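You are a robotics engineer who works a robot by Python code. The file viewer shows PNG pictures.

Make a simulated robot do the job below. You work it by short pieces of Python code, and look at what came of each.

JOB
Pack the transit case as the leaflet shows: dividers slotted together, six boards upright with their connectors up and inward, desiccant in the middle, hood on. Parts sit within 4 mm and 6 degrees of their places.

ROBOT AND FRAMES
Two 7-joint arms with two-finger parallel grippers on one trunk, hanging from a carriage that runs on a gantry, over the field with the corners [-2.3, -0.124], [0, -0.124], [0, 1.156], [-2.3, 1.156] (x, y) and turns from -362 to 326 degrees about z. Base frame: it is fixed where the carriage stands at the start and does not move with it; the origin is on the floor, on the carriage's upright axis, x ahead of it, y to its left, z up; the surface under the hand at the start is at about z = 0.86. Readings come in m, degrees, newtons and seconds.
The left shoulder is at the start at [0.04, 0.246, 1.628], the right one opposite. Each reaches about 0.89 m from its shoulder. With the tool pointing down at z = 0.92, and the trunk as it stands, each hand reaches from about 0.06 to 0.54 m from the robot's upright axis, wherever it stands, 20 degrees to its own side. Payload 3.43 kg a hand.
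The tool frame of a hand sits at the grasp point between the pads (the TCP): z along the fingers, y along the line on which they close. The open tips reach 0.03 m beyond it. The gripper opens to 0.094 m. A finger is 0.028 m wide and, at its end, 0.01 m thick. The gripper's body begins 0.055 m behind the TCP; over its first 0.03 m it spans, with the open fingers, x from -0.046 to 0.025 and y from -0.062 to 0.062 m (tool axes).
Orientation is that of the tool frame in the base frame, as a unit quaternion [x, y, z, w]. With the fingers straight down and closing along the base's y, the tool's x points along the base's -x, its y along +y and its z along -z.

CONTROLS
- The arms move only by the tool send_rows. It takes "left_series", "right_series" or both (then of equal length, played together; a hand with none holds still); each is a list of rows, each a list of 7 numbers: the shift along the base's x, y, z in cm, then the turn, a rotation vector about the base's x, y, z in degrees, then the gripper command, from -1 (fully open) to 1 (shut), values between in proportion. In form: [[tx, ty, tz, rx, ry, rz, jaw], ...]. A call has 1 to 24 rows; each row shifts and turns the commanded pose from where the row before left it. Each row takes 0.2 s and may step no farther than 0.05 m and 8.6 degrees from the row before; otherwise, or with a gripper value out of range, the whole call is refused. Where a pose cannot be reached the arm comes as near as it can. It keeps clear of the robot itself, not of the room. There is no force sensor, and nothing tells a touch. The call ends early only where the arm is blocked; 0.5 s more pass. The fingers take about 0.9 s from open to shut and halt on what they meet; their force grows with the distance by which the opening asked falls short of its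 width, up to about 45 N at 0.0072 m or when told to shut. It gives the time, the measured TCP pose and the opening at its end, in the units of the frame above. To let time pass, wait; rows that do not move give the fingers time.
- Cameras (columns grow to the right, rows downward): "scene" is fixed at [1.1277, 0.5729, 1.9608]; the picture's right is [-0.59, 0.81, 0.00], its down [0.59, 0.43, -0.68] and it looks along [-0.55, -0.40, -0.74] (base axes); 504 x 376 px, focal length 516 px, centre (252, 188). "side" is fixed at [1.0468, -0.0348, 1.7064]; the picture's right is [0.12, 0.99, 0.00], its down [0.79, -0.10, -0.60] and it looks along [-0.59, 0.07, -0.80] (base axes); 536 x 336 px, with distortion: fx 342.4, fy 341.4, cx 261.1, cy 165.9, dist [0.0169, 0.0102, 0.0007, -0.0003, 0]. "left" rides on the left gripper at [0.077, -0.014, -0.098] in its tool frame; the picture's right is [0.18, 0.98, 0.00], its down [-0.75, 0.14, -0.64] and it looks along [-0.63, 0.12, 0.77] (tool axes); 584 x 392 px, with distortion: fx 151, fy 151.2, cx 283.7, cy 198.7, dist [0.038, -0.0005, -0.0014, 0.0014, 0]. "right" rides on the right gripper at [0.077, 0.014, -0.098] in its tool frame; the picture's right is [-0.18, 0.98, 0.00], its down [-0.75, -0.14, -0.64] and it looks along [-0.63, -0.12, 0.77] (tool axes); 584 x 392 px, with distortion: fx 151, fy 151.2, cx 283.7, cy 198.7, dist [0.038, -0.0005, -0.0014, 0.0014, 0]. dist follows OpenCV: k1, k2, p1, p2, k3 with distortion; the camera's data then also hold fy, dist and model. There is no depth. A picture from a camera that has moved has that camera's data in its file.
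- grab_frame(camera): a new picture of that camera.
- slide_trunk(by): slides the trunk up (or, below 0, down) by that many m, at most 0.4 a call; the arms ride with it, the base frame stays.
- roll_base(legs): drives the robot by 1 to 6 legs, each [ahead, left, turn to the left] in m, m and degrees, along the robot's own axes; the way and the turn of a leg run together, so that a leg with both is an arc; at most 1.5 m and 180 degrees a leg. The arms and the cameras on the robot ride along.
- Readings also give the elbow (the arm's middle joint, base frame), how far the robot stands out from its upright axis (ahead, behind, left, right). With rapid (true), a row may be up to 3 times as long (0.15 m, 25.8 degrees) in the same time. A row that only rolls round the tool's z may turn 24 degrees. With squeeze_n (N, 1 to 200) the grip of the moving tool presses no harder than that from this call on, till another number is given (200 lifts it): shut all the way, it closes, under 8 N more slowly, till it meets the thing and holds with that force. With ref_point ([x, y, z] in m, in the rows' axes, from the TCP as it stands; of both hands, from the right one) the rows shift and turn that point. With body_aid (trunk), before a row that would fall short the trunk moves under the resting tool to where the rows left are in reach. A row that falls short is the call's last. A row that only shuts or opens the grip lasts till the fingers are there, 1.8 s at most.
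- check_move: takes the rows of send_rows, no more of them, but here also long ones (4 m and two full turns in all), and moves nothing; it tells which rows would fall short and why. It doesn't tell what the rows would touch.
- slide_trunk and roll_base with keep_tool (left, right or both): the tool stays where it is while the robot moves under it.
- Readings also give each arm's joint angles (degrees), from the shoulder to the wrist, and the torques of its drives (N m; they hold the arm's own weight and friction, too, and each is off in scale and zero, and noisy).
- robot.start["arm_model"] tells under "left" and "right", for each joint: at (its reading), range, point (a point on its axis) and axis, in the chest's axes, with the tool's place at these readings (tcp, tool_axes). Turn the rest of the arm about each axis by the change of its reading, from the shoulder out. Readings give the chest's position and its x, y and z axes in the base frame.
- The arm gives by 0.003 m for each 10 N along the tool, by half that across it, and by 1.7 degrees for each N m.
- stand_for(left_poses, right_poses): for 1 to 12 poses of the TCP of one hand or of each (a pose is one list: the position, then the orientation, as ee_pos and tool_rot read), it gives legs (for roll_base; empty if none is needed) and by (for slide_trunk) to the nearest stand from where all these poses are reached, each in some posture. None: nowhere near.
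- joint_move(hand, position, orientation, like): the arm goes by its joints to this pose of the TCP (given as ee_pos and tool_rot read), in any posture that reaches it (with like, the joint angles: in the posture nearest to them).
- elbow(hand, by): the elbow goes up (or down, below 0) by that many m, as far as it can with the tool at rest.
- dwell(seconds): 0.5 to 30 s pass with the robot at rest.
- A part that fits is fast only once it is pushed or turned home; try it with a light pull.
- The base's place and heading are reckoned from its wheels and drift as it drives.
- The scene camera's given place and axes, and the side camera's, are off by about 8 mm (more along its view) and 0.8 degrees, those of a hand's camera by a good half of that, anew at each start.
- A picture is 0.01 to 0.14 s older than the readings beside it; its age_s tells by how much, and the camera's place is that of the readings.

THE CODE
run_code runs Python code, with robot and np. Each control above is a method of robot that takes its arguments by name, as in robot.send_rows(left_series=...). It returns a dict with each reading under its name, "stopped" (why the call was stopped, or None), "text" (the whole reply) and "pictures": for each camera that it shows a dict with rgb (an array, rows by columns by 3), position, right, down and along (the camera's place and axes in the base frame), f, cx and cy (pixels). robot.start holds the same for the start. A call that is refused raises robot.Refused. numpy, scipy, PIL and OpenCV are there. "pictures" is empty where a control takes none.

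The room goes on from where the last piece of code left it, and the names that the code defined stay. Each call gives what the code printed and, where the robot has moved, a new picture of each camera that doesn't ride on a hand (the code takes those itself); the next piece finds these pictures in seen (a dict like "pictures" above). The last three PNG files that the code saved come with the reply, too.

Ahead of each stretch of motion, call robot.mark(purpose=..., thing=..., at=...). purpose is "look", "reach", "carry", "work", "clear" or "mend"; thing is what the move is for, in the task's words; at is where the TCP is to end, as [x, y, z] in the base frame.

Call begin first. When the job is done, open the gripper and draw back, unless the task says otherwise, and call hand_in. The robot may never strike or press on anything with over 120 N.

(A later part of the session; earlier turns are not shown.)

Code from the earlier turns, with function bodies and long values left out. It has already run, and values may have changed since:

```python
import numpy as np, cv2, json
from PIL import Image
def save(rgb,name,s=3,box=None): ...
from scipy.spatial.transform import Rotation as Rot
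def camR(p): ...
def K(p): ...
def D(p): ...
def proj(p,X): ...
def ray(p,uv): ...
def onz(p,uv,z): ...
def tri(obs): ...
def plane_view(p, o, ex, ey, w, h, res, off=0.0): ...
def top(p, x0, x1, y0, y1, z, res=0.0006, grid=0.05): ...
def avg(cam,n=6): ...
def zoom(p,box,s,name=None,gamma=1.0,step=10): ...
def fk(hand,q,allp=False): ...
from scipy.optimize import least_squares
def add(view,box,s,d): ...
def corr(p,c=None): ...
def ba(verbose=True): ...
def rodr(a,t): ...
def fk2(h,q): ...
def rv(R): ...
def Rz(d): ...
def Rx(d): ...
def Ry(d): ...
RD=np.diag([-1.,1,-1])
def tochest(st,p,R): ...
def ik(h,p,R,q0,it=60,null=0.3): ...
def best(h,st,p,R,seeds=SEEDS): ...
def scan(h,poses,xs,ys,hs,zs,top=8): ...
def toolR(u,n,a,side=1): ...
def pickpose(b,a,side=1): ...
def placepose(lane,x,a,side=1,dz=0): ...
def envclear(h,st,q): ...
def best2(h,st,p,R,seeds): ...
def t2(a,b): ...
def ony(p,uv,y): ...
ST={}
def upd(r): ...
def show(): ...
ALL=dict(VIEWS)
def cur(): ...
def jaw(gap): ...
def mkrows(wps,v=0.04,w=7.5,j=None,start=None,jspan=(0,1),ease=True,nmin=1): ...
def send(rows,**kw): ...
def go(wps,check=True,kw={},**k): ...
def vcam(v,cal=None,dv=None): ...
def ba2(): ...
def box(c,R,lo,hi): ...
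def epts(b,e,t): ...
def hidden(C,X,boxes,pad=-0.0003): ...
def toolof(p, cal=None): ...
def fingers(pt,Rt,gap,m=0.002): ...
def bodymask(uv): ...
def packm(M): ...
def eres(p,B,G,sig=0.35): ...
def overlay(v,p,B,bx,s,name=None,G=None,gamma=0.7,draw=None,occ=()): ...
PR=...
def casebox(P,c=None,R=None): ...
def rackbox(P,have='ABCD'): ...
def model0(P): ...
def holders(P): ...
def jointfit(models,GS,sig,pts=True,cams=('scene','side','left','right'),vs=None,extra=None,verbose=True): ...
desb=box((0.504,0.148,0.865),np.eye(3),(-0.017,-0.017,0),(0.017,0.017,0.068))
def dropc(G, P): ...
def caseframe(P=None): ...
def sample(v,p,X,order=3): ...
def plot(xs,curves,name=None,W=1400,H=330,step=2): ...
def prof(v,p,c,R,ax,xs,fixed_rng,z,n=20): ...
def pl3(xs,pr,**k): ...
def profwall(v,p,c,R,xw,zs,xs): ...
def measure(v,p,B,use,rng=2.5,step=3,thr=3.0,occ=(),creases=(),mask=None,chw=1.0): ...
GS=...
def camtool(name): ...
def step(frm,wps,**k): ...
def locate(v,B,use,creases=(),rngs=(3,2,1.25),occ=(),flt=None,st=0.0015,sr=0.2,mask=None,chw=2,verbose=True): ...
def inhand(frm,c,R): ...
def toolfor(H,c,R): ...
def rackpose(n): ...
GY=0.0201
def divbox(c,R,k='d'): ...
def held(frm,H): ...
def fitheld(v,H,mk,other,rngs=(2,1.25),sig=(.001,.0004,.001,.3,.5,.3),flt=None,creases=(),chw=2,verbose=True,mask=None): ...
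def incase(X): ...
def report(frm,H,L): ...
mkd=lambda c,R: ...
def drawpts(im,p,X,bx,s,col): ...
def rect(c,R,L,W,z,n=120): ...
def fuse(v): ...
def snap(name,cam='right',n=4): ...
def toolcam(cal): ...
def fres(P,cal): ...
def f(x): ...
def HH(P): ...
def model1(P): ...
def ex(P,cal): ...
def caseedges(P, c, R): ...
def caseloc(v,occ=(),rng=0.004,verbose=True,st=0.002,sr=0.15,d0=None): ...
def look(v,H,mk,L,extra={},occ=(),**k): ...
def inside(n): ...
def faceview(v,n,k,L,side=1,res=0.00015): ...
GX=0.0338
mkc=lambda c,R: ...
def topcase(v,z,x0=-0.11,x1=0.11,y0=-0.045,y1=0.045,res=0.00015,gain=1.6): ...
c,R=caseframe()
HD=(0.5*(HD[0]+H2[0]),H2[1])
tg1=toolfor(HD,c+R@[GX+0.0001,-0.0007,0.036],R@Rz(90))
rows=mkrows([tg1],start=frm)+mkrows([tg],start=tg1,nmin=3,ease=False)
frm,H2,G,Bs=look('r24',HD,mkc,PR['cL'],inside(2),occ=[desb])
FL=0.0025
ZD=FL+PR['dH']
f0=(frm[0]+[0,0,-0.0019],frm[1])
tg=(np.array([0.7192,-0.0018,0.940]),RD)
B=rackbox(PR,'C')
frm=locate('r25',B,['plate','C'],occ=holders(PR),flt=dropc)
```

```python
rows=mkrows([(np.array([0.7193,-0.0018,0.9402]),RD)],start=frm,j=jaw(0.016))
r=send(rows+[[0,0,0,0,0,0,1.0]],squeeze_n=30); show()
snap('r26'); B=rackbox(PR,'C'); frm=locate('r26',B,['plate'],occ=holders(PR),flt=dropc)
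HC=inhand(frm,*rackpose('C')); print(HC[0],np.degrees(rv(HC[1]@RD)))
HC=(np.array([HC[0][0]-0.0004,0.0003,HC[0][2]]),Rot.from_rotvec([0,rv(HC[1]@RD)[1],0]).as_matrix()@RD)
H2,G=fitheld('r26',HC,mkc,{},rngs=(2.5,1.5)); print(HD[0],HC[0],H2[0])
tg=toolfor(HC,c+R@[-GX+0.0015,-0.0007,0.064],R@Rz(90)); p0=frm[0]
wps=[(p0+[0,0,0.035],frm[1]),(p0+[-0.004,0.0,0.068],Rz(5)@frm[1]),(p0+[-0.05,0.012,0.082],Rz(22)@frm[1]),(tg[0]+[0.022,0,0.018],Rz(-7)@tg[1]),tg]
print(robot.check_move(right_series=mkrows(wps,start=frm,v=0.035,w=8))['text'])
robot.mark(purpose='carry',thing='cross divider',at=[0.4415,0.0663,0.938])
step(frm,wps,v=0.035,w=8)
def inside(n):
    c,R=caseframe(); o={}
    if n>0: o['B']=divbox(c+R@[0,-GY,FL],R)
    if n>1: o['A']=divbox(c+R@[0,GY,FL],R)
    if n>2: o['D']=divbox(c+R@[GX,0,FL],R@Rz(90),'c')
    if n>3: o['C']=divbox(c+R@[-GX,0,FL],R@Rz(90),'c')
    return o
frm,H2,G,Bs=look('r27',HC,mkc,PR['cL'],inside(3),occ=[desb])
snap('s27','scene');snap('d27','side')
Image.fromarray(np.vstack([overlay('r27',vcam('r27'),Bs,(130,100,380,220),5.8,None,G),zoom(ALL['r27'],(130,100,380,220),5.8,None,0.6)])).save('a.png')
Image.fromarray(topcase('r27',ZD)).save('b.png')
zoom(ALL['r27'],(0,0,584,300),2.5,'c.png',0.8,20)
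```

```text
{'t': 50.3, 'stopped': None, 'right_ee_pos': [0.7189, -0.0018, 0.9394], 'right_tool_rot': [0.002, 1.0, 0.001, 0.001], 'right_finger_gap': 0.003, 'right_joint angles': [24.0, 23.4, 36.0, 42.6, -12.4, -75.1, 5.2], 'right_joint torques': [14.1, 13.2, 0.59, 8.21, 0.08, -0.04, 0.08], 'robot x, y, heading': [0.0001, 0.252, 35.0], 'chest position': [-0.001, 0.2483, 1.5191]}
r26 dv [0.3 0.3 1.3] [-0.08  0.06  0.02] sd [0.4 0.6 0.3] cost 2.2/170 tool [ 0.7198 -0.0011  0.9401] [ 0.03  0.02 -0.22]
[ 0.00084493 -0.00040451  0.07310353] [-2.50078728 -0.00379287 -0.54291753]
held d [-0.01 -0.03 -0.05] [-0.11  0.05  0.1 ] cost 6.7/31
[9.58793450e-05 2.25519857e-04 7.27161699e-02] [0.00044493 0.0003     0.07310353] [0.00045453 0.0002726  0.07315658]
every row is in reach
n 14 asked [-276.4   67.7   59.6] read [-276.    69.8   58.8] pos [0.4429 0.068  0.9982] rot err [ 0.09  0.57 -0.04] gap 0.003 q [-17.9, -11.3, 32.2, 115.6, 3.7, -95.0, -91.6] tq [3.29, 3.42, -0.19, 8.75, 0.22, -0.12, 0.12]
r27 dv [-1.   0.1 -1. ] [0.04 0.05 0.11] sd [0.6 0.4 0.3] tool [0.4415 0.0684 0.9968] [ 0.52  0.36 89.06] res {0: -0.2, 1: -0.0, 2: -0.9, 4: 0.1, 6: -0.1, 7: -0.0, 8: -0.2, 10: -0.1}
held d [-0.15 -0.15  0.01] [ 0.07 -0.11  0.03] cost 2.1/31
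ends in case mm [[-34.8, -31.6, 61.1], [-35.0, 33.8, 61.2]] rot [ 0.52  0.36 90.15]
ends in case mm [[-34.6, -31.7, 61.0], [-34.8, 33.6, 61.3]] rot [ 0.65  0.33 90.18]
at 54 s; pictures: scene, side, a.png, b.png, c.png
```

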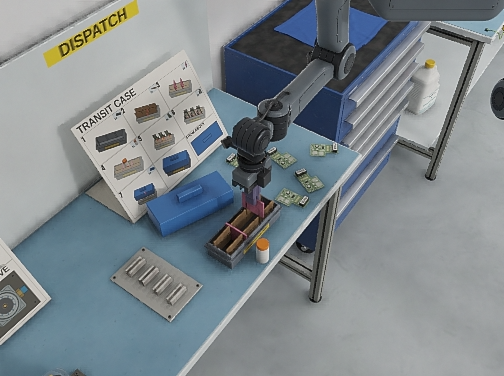

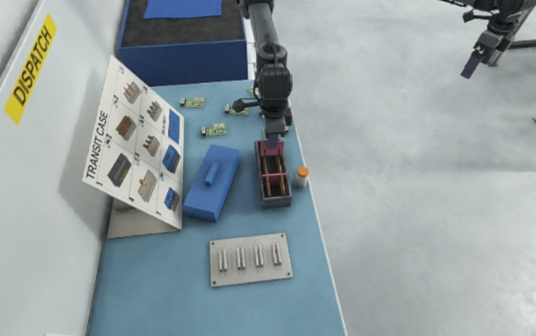

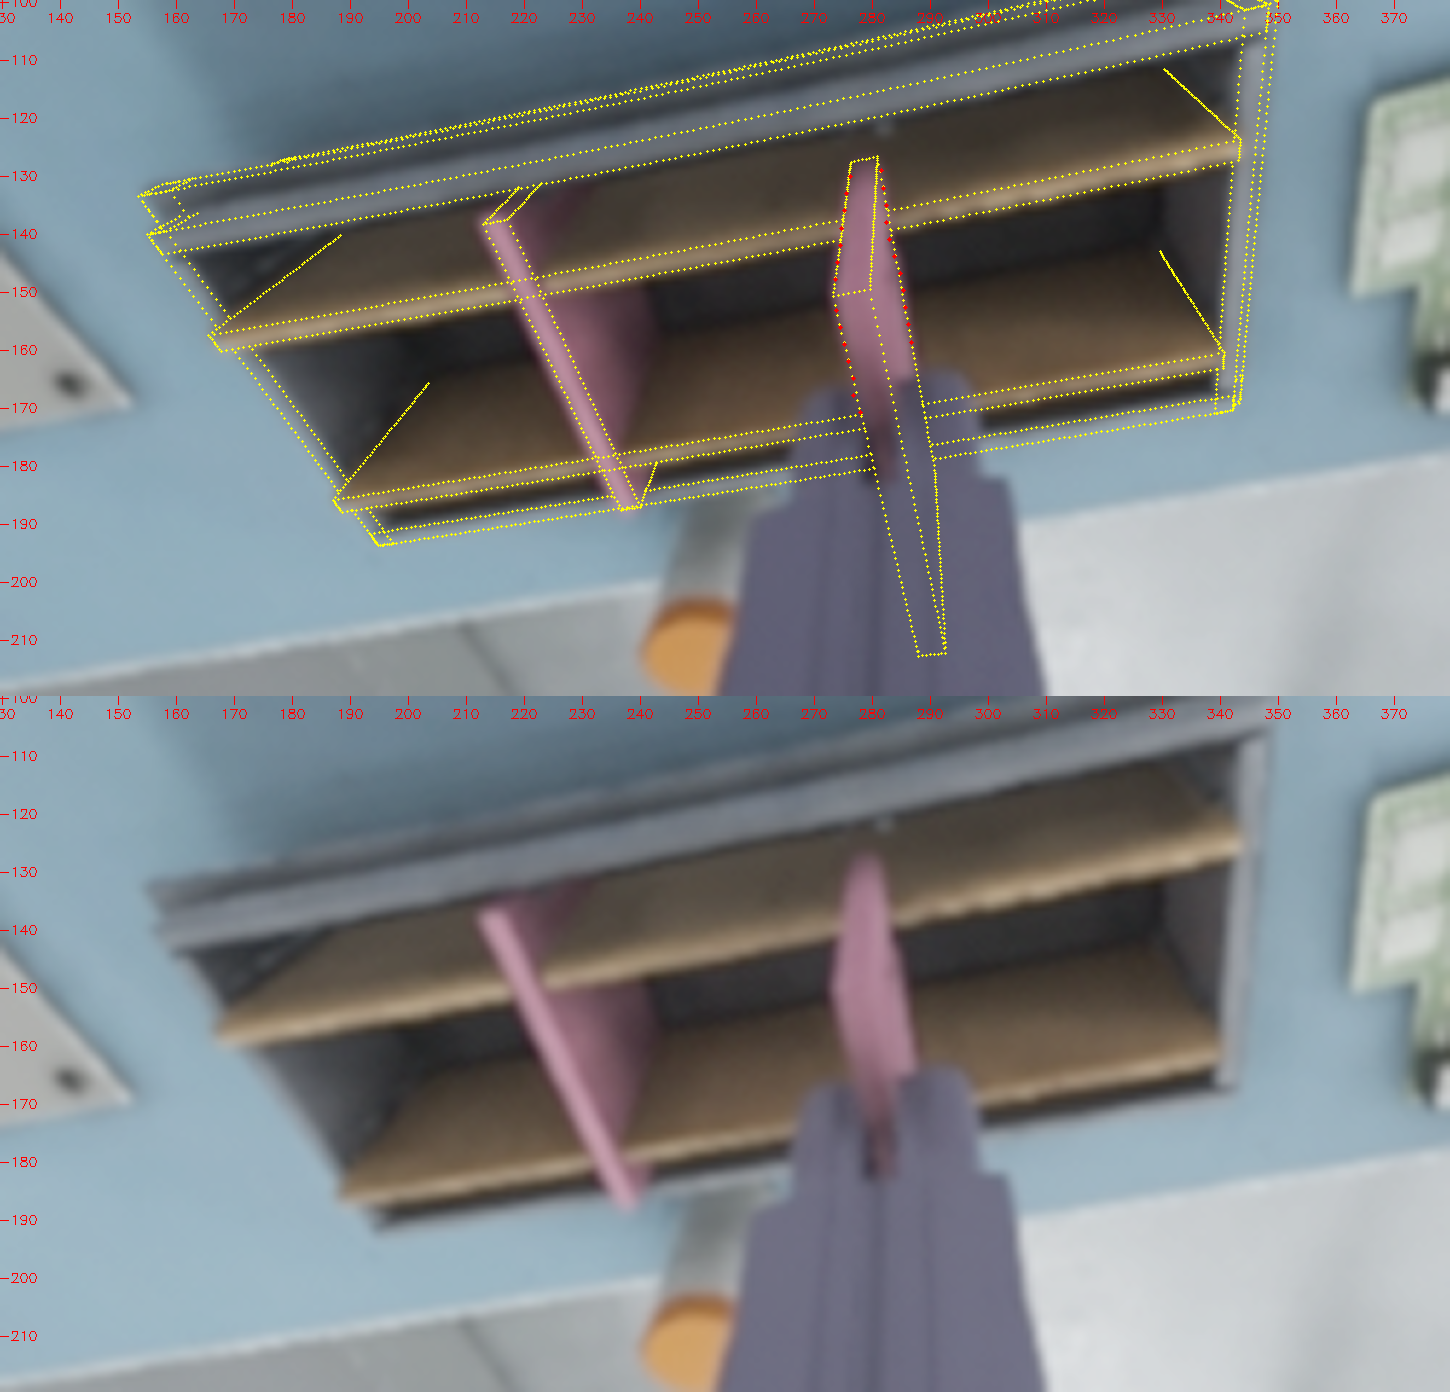

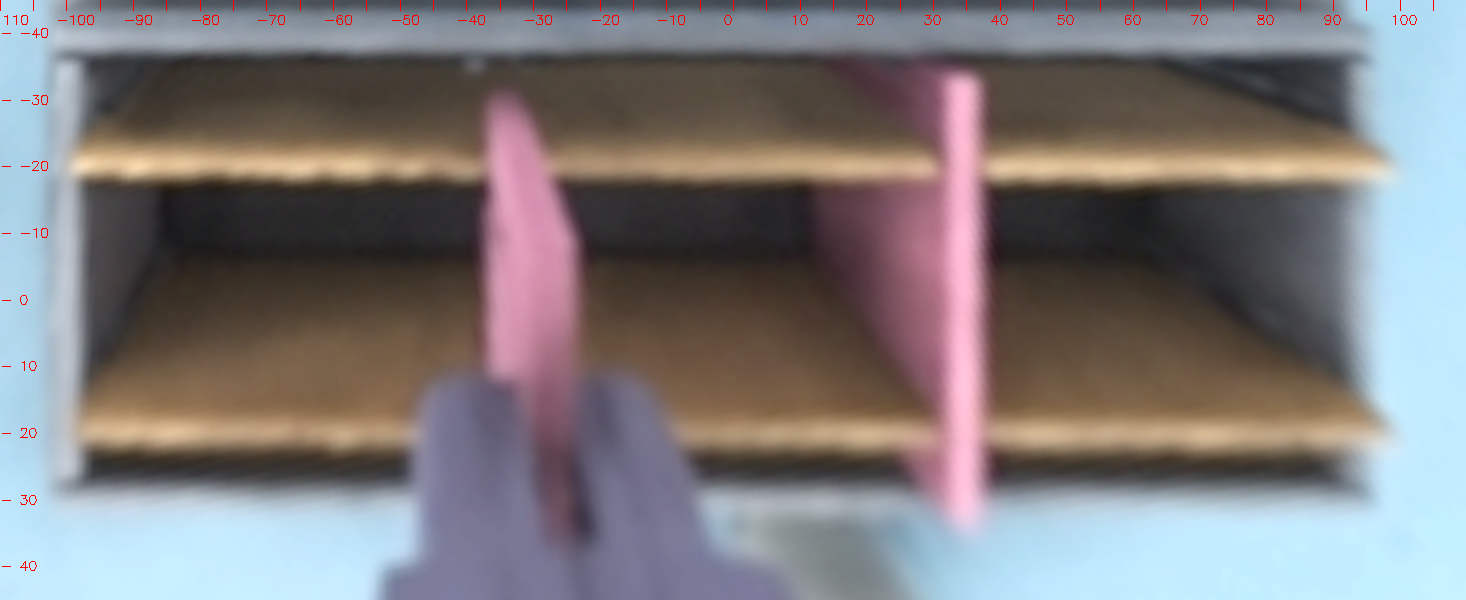

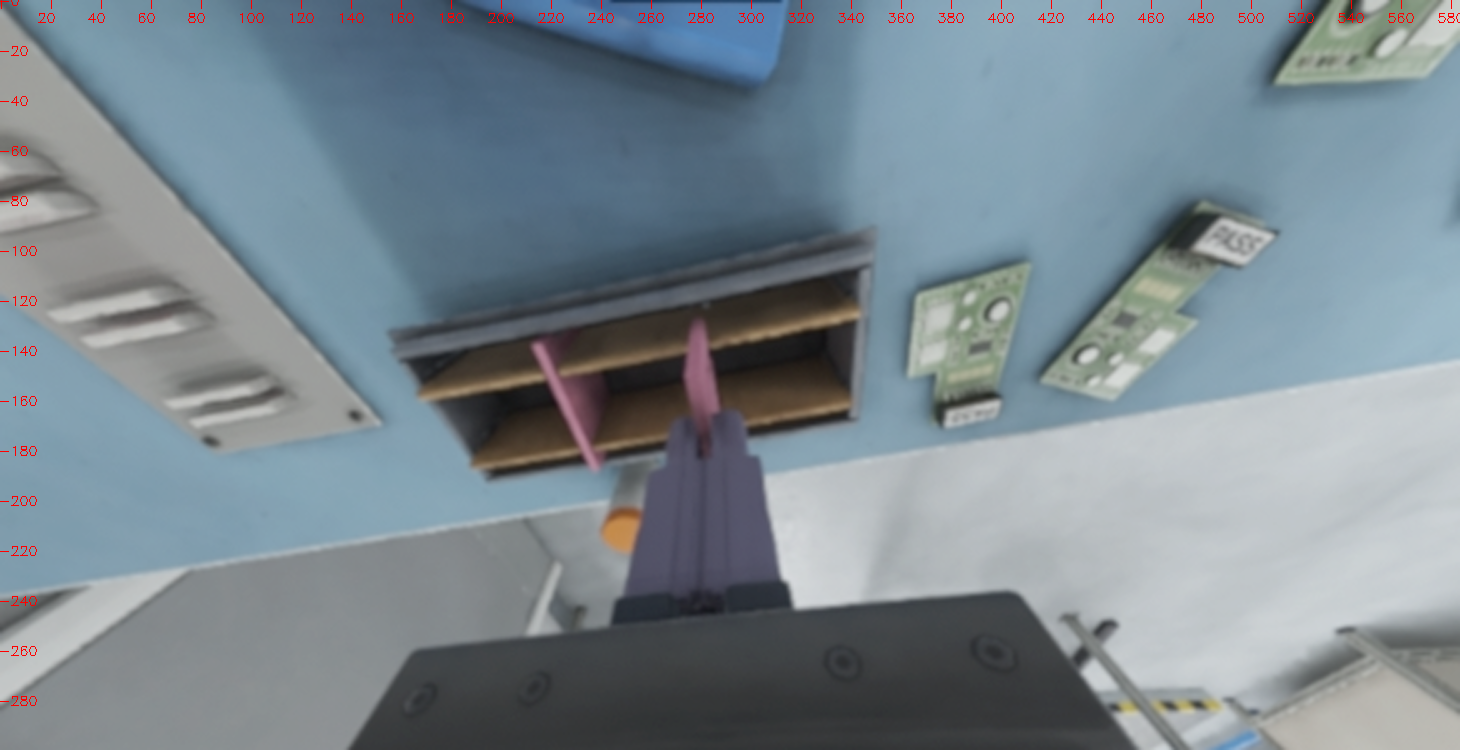

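```python
HC=(0.5*(HC[0]+H2[0]),H2[1])
tg=toolfor(HC,c+R@[-0.0336,-0.0005,ZD+0.0012],R@Rz(90))
step(frm,[tg],nmin=1)
frm,H2,G,Bs=look('r28',HC,mkc,PR['cL'],inside(3),occ=[desb])
snap('d28','side')
Image.fromarray(np.hstack([overlay('r28',vcam('r28'),Bs,(250,110,310,190),12,None,G),zoom(ALL['r28'],(250,110,310,190),12,None,0.6)])).save('a.png')
zoom(ALL['d28'],(245,130,300,185),16,'b.png',0.7)
```

```text
n 1 asked [ 0.4 -1.3 -1.2] read [-1.5 -0.5 -0.9] pos [0.4414 0.0675 0.9973] rot err [ 0.03 -0.18 -0.01] gap 0.003 q [-18.2, -11.4, 32.1, 115.8, 3.7, -94.2, -91.6] tq [3.15, 2.53, 0.06, 8.85, 0.09, -0.02, 0.04]
r28 dv [ 0.9 -0.4 -1. ] [0.04 0.04 0.05] sd [0.6 0.4 0.3] tool [0.4416 0.0673 0.9969] [-0.16 -0.14 89.  ] res {0: -0.4, 1: -0.0, 2: -0.8, 4: 0.2, 6: -0.3, 7: -0.1, 8: 0.1, 10: -0.1}
held d [ 0.15 -0.06 -0.01] [-0.01 -0.05  0.05] cost 1.8/31
ends in case mm [[-33.6, -32.8, 61.1], [-33.8, 32.5, 61.3]] rot [-2.000e-02 -1.700e-01  9.013e+01]
ends in case mm [[-33.5, -32.7, 61.1], [-33.7, 32.7, 61.3]] rot [ 2.000e-02 -2.200e-01  9.018e+01]
at 55 s; pictures: scene, side, a.png, b.png
```

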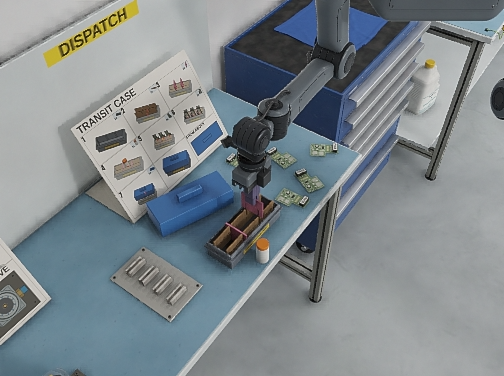

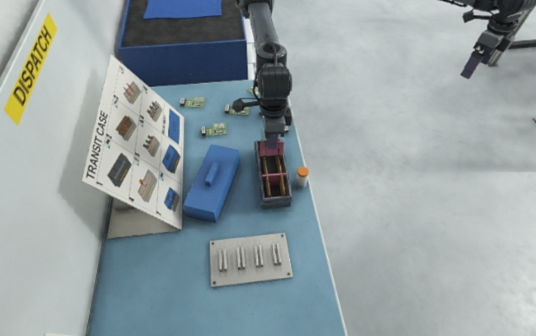

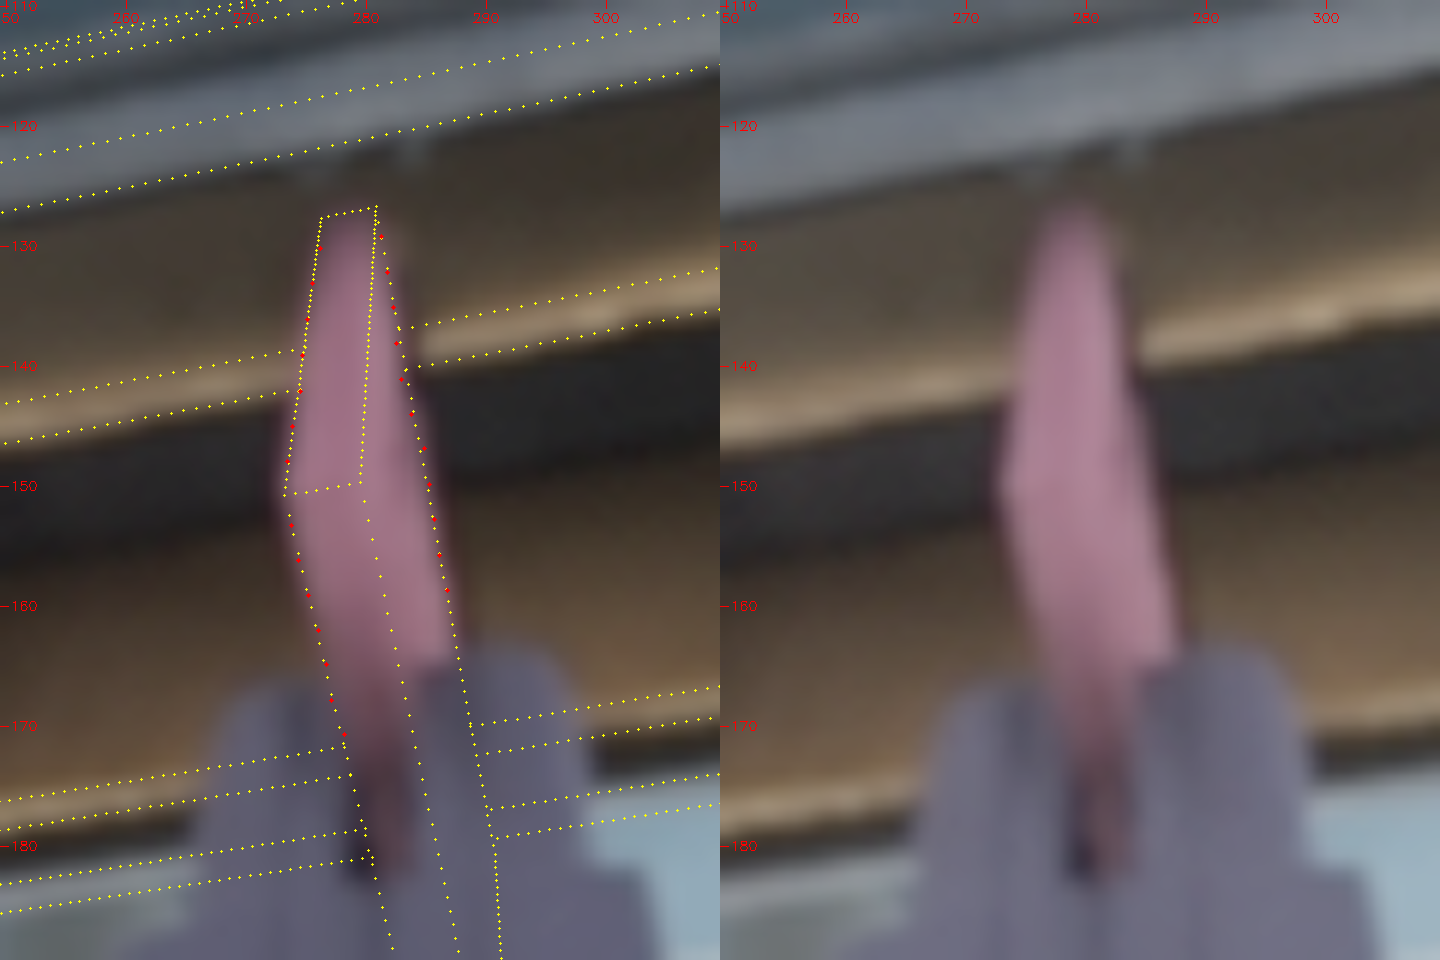

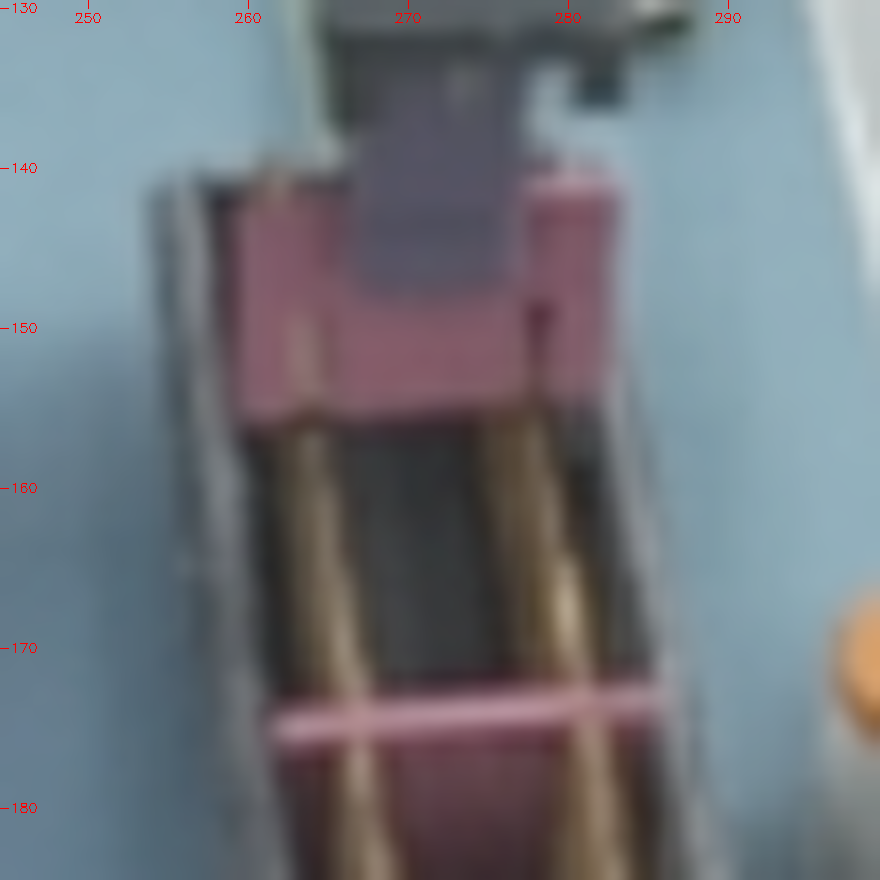

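```python
tg=toolfor(HC,c+R@[-0.0337,-0.0003,0.037],R@Rz(90))
step(frm,[tg],nmin=5)
frm,H2,G,Bs=look('r29',HC,mkc,PR['cL'],inside(3),occ=[desb])
snap('d29','side')
Image.fromarray(np.hstack([overlay('r29',vcam('r29'),Bs,(250,110,310,190),12,None,G),zoom(ALL['r29'],(250,110,310,190),12,None,0.6)])).save('a.png')
zoom(ALL['d29'],(245,130,300,185),16,'b.png',0.7)
```

```text
n 5 asked [  0.1  -0.  -24.2] read [  0.7  -0.6 -24.6] pos [0.4421 0.0669 0.9727] rot err [ 0.03 -0.18  0.16] gap 0.003 q [-17.6, -11.7, 32.8, 111.8, 3.4, -90.6, -92.0] tq [2.45, 3.57, -0.41, 8.9, 0.2, 0.06, 0.12]
r29 dv [ 0.  -0.6 -0.9] [0.06 0.02 0.1 ] sd [0.5 0.4 0.3] tool [0.4419 0.0663 0.9727] [-1.000e-01 -7.000e-02  8.902e+01] res {0: -0.6, 1: -0.0, 2: -1.0, 4: 0.1, 6: -0.4, 7: -0.0, 8: -0.1, 10: -0.1}
held d [ 0.28 -0.07  0.03] [ 0.01 -0.05  0.08] cost 2.1/28
ends in case mm [[-33.4, -33.8, 37.0], [-33.6, 31.5, 37.1]] rot [ 4.000e-02 -1.100e-01  9.015e+01]
ends in case mm [[-33.3, -33.6, 37.0], [-33.6, 31.8, 37.1]] rot [ 9.000e-02 -1.400e-01  9.023e+01]
at 56 s; pictures: scene, side, a.png, b.png
```

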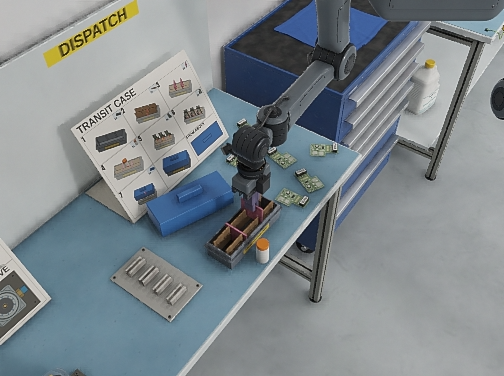

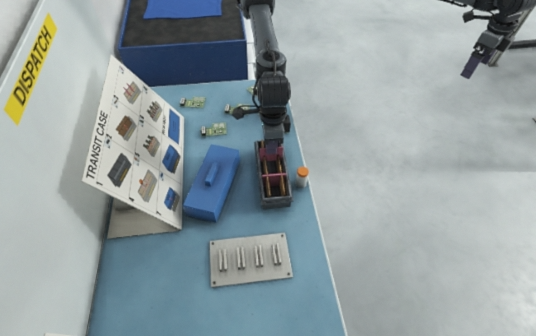

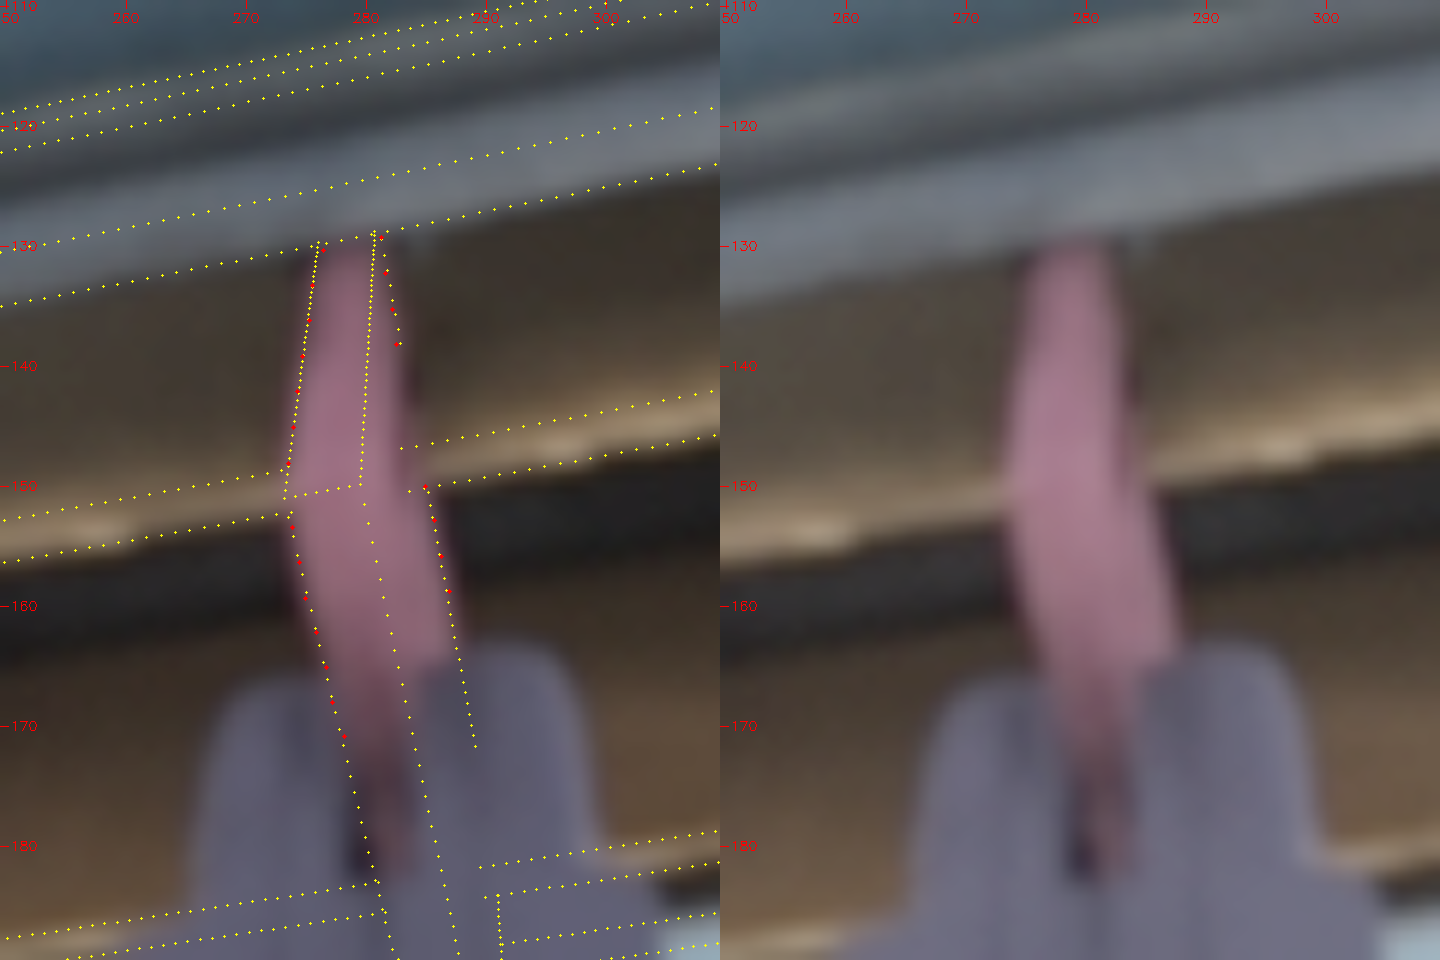

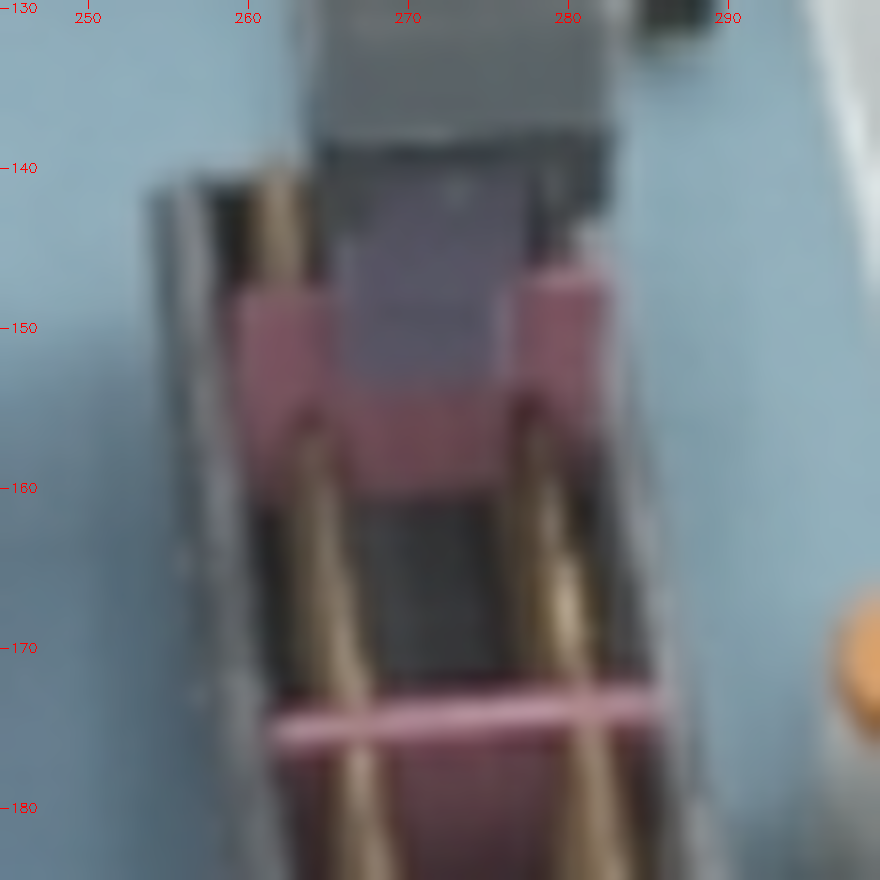

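```python
tg1=toolfor(HC,c+R@[-0.0338,-0.0005,0.036],R@Rz(90)); tg=toolfor(HC,c+R@[-0.0338,-0.0005,0.025],R@Rz(90))
rows=mkrows([tg1],start=frm)+mkrows([tg],start=tg1,nmin=3,ease=False)
send(rows); show()
frm,H2,G,Bs=look('r30',HC,mkc,PR['cL'],inside(3),occ=[desb])
z=incase(held(frm,H2)[0])[2]
if z<0.0265 and ST['right_joint torques'][3]>7.9:
    tg=toolfor(HC,c+R@[-0.0338,-0.0005,0.0005],R@Rz(90))
    step(frm,[tg],nmin=5)
    frm,H2,G,Bs=look('r31',HC,mkc,PR['cL'],inside(3),occ=[desb])
    Image.fromarray(np.hstack([overlay('r31',vcam('r31'),Bs,(250,120,310,200),12,None,G),zoom(ALL['r31'],(250,120,310,200),12,None,0.6)])).save('a.png')
snap('s31','scene');snap('d31','side')
Image.fromarray(np.hstack([zoom(ALL['d31'],(250,135,300,185),14,None,0.7),zoom(ALL['s31'],(225,195,275,245),14,None,0.7)])).save('b.png')
```

```text
{'t': 57.7, 'stopped': None, 'right_ee_pos': [0.4428, 0.0664, 0.9611], 'right_tool_rot': [-0.7, 0.714, -0.002, 0.001], 'right_finger_gap': 0.003, 'right_joint angles': [-17.6, -11.8, 33.0, 109.9, 3.2, -88.6, -92.0], 'right_joint torques': [2.31, 2.47, -0.25, 8.69, 0.1, 0.04, 0.07], 'robot x, y, heading': [0.0001, 0.252, 35.0], 'chest position': [-0.001, 0.2483, 1.5191]}
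r30 dv [-0.9  0.7  0.1] [0.08 0.06 0.03] sd [0.5 0.3 0.3] tool [0.4412 0.0664 0.961 ] [-1.50e-01 -8.00e-02  8.89e+01] res {0: -0.7, 1: 0.0, 2: -1.0, 4: 0.1, 7: -0.0, 8: -0.2, 10: -0.1}
held d [ 0.17 -0.19  0.03] [-0.1   0.01  0.05] cost 2.3/22
ends in case mm [[-34.2, -33.8, 25.3], [-34.2, 31.5, 25.4]] rot [-1.000e-02 -1.200e-01  9.003e+01]
ends in case mm [[-33.9, -33.7, 25.3], [-34.0, 31.7, 25.4]] rot [-0.1  -0.18 90.09]
n 5 asked [  0.5   0.7 -24.8] read [  0.8   1.2 -22.9] pos [0.4436 0.0676 0.9382] rot err [ 0.03  0.31 -0.41] gap 0.003 q [-16.7, -11.3, 32.9, 105.5, 3.2, -85.6, -91.3] tq [2.77, 2.78, 0.15, 7.34, 0.14, 0.26, 0.09]
r31 dv [-0.8  0.3 -1.5] [0.14 0.05 0.16] sd [0.4 0.3 0.3] tool [0.4415 0.0681 0.9365] [ 0.28  0.26 88.68] res {0: -0.8, 1: 0.1, 2: -0.2, 4: 0.2, 7: -0.0, 10: -0.2}
held d [ 0.07 -0.02  0.04] [ 0.01  0.02 -0.01] cost 0.7/14
ends in case mm [[-34.7, -32.0, 0.8], [-34.4, 33.3, 0.9]] rot [ 0.42  0.22 89.81]
ends in case mm [[-34.6, -32.0, 0.8], [-34.4, 33.4, 0.9]] rot [ 0.41  0.25 89.8 ]
at 59 s; pictures: scene, side, a.png, b.png
```

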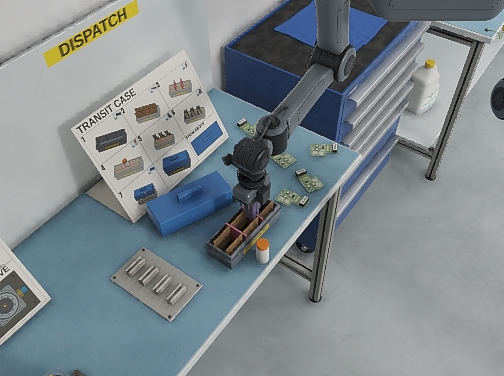

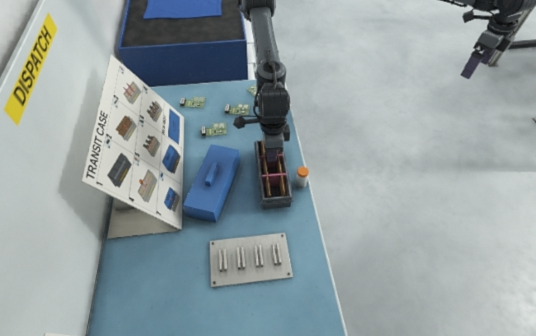

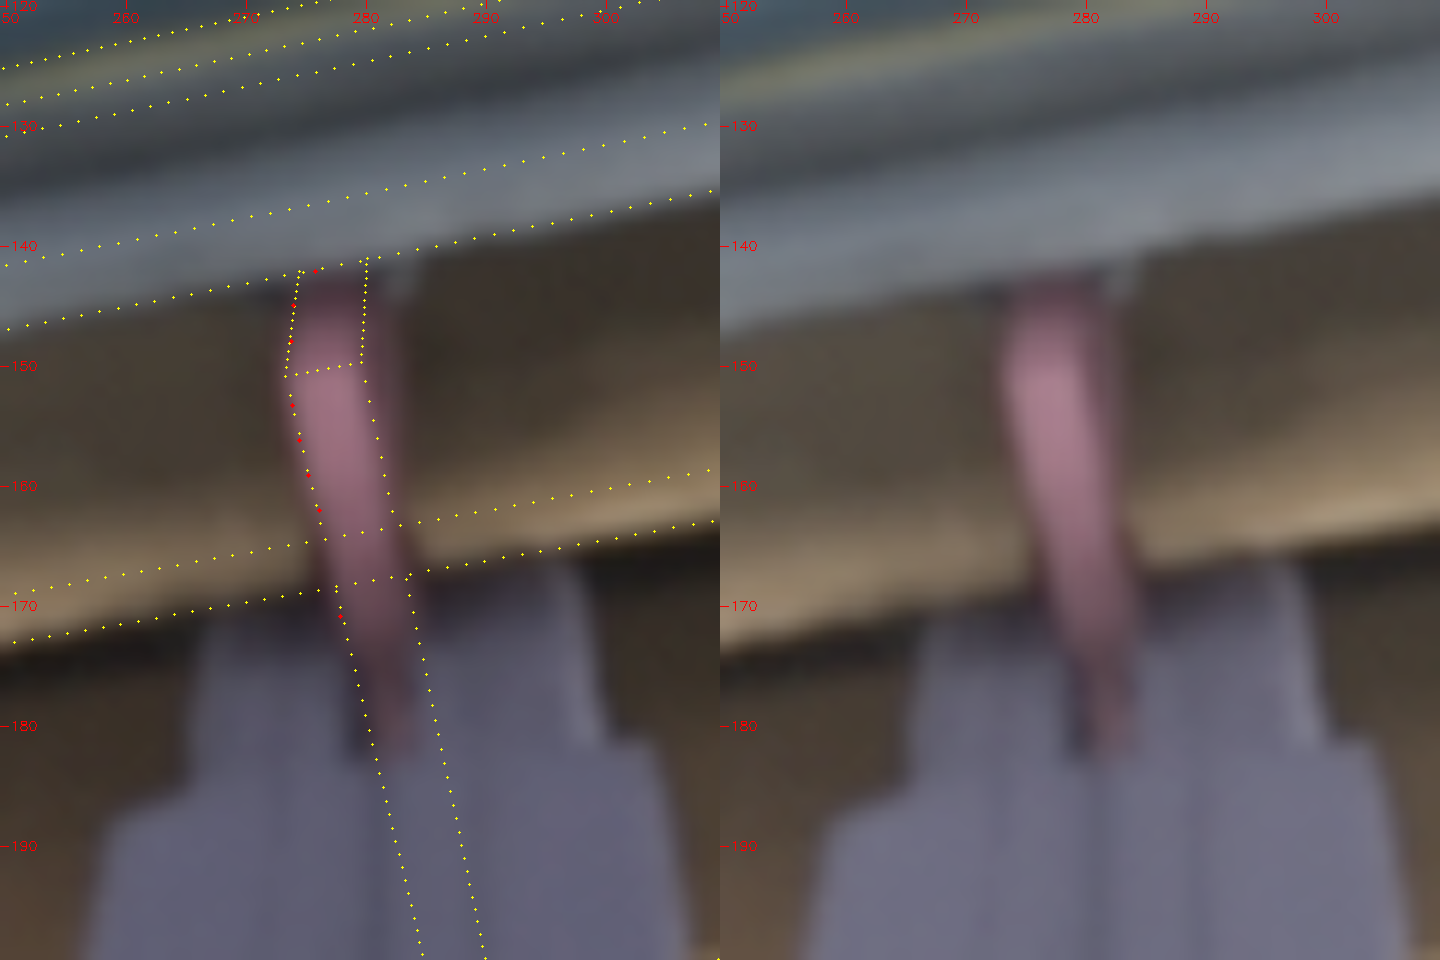

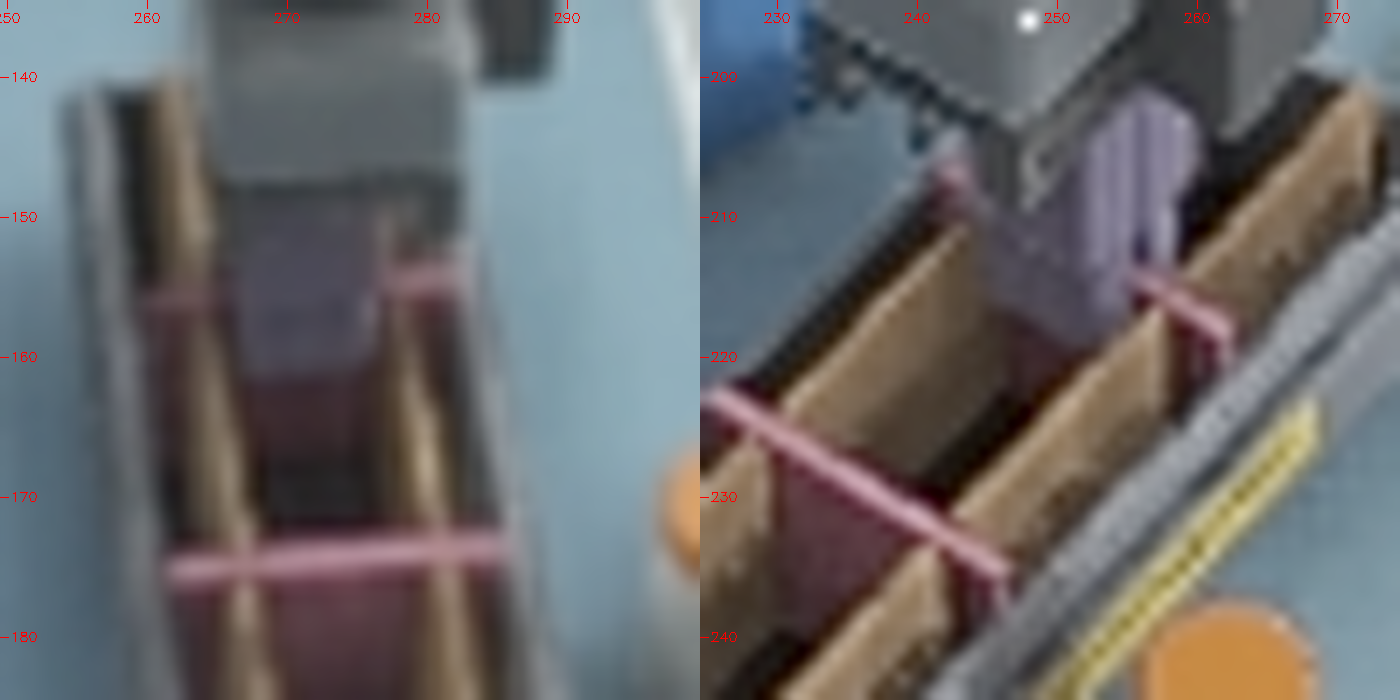

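```python
def capcontour(v):
    img=ALL[v]['rgb'].astype(np.float32); p=vcam(v); u0=proj(p,[0.505,0.147,0.928])
    o=(img[...,0]-img[...,2])/(img.sum(2)+30); s=6; x0,y0=int(u0[0])-35,max(0,int(u0[1])-35)
    sub=cv2.resize(o[y0:y0+70,x0:x0+70],None,fx=s,fy=s,interpolation=cv2.INTER_CUBIC)
    m=(sub>0.14).astype(np.uint8); n,lab=cv2.connectedComponents(m); l=lab[int((u0[1]-y0)*s),int((u0[0]-x0)*s)]
    cs,_=cv2.findContours((lab==l).astype(np.uint8),cv2.RETR_EXTERNAL,cv2.CHAIN_APPROX_NONE); cpts=max(cs,key=len)[::8,0]
    return (cpts+0.5)/s-0.5+[x0,y0]
CV={v:capcontour(v) for v in ['r7','r8','r9','l0','r0','r1','s1','d1']}
def cylres(x,v):
    th=np.linspace(0,2*np.pi,72,endpoint=False); X=np.concatenate([np.c_[x[0]+x[3]*np.cos(th),x[1]+x[3]*np.sin(th),0*th+z] for z in(x[2],x[2]-x[4])])
    uv=proj(vcam(v),X); C=CV[v]; C=C[C[:,1]>2]; dirs=np.c_[np.cos(th),np.sin(th)][::3]
    if v=='r1': dirs=dirs[dirs[:,1]>0.3]
    return (uv@dirs.T).max(0)-(C@dirs.T).max(0)
r=least_squares(lambda x:np.concatenate([cylres(x,v)*(1 if v[0]=='r' and v!='r0' else 0.5) for v in CV]),[0.505,0.147,0.928,0.015,0.007],x_scale=0.001,loss='soft_l1',f_scale=0.4)
print(np.round(r.x,4),{v:np.round(np.abs(cylres(r.x,v)).mean(),2) for v in CV}); DES=r.x
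Image.fromarray(np.hstack([top(vcam(v),0.16,0.34,0.04,0.18,PR['zt']+0.002,0.0002,0.01) for v in ['r20','r27']])).save('a.png')
Image.fromarray(np.hstack([top(vcam(v),0.16,0.34,0.04,0.18,PR['zt']+0.016,0.0002,0.01) for v in ['r20','r27']])).save('b.png')
Image.fromarray(np.hstack([top(vcam(v),0.16,0.34,0.04,0.18,PR['zt']+0.002,0.0002,0.01) for v in ['r31','r24']])).save('c.png')
```

```text
[0.5088 0.1471 0.9268 0.0152 0.0096] {'r7': np.float64(0.38), 'r8': np.float64(0.15), 'r9': np.float64(0.33), 'l0': np.float64(1.32), 'r0': np.float64(1.96), 'r1': np.float64(1.38), 's1': np.float64(6.89), 'd1': np.float64(0.38)}
at 59 s; pictures: a.png, b.png, c.png
```

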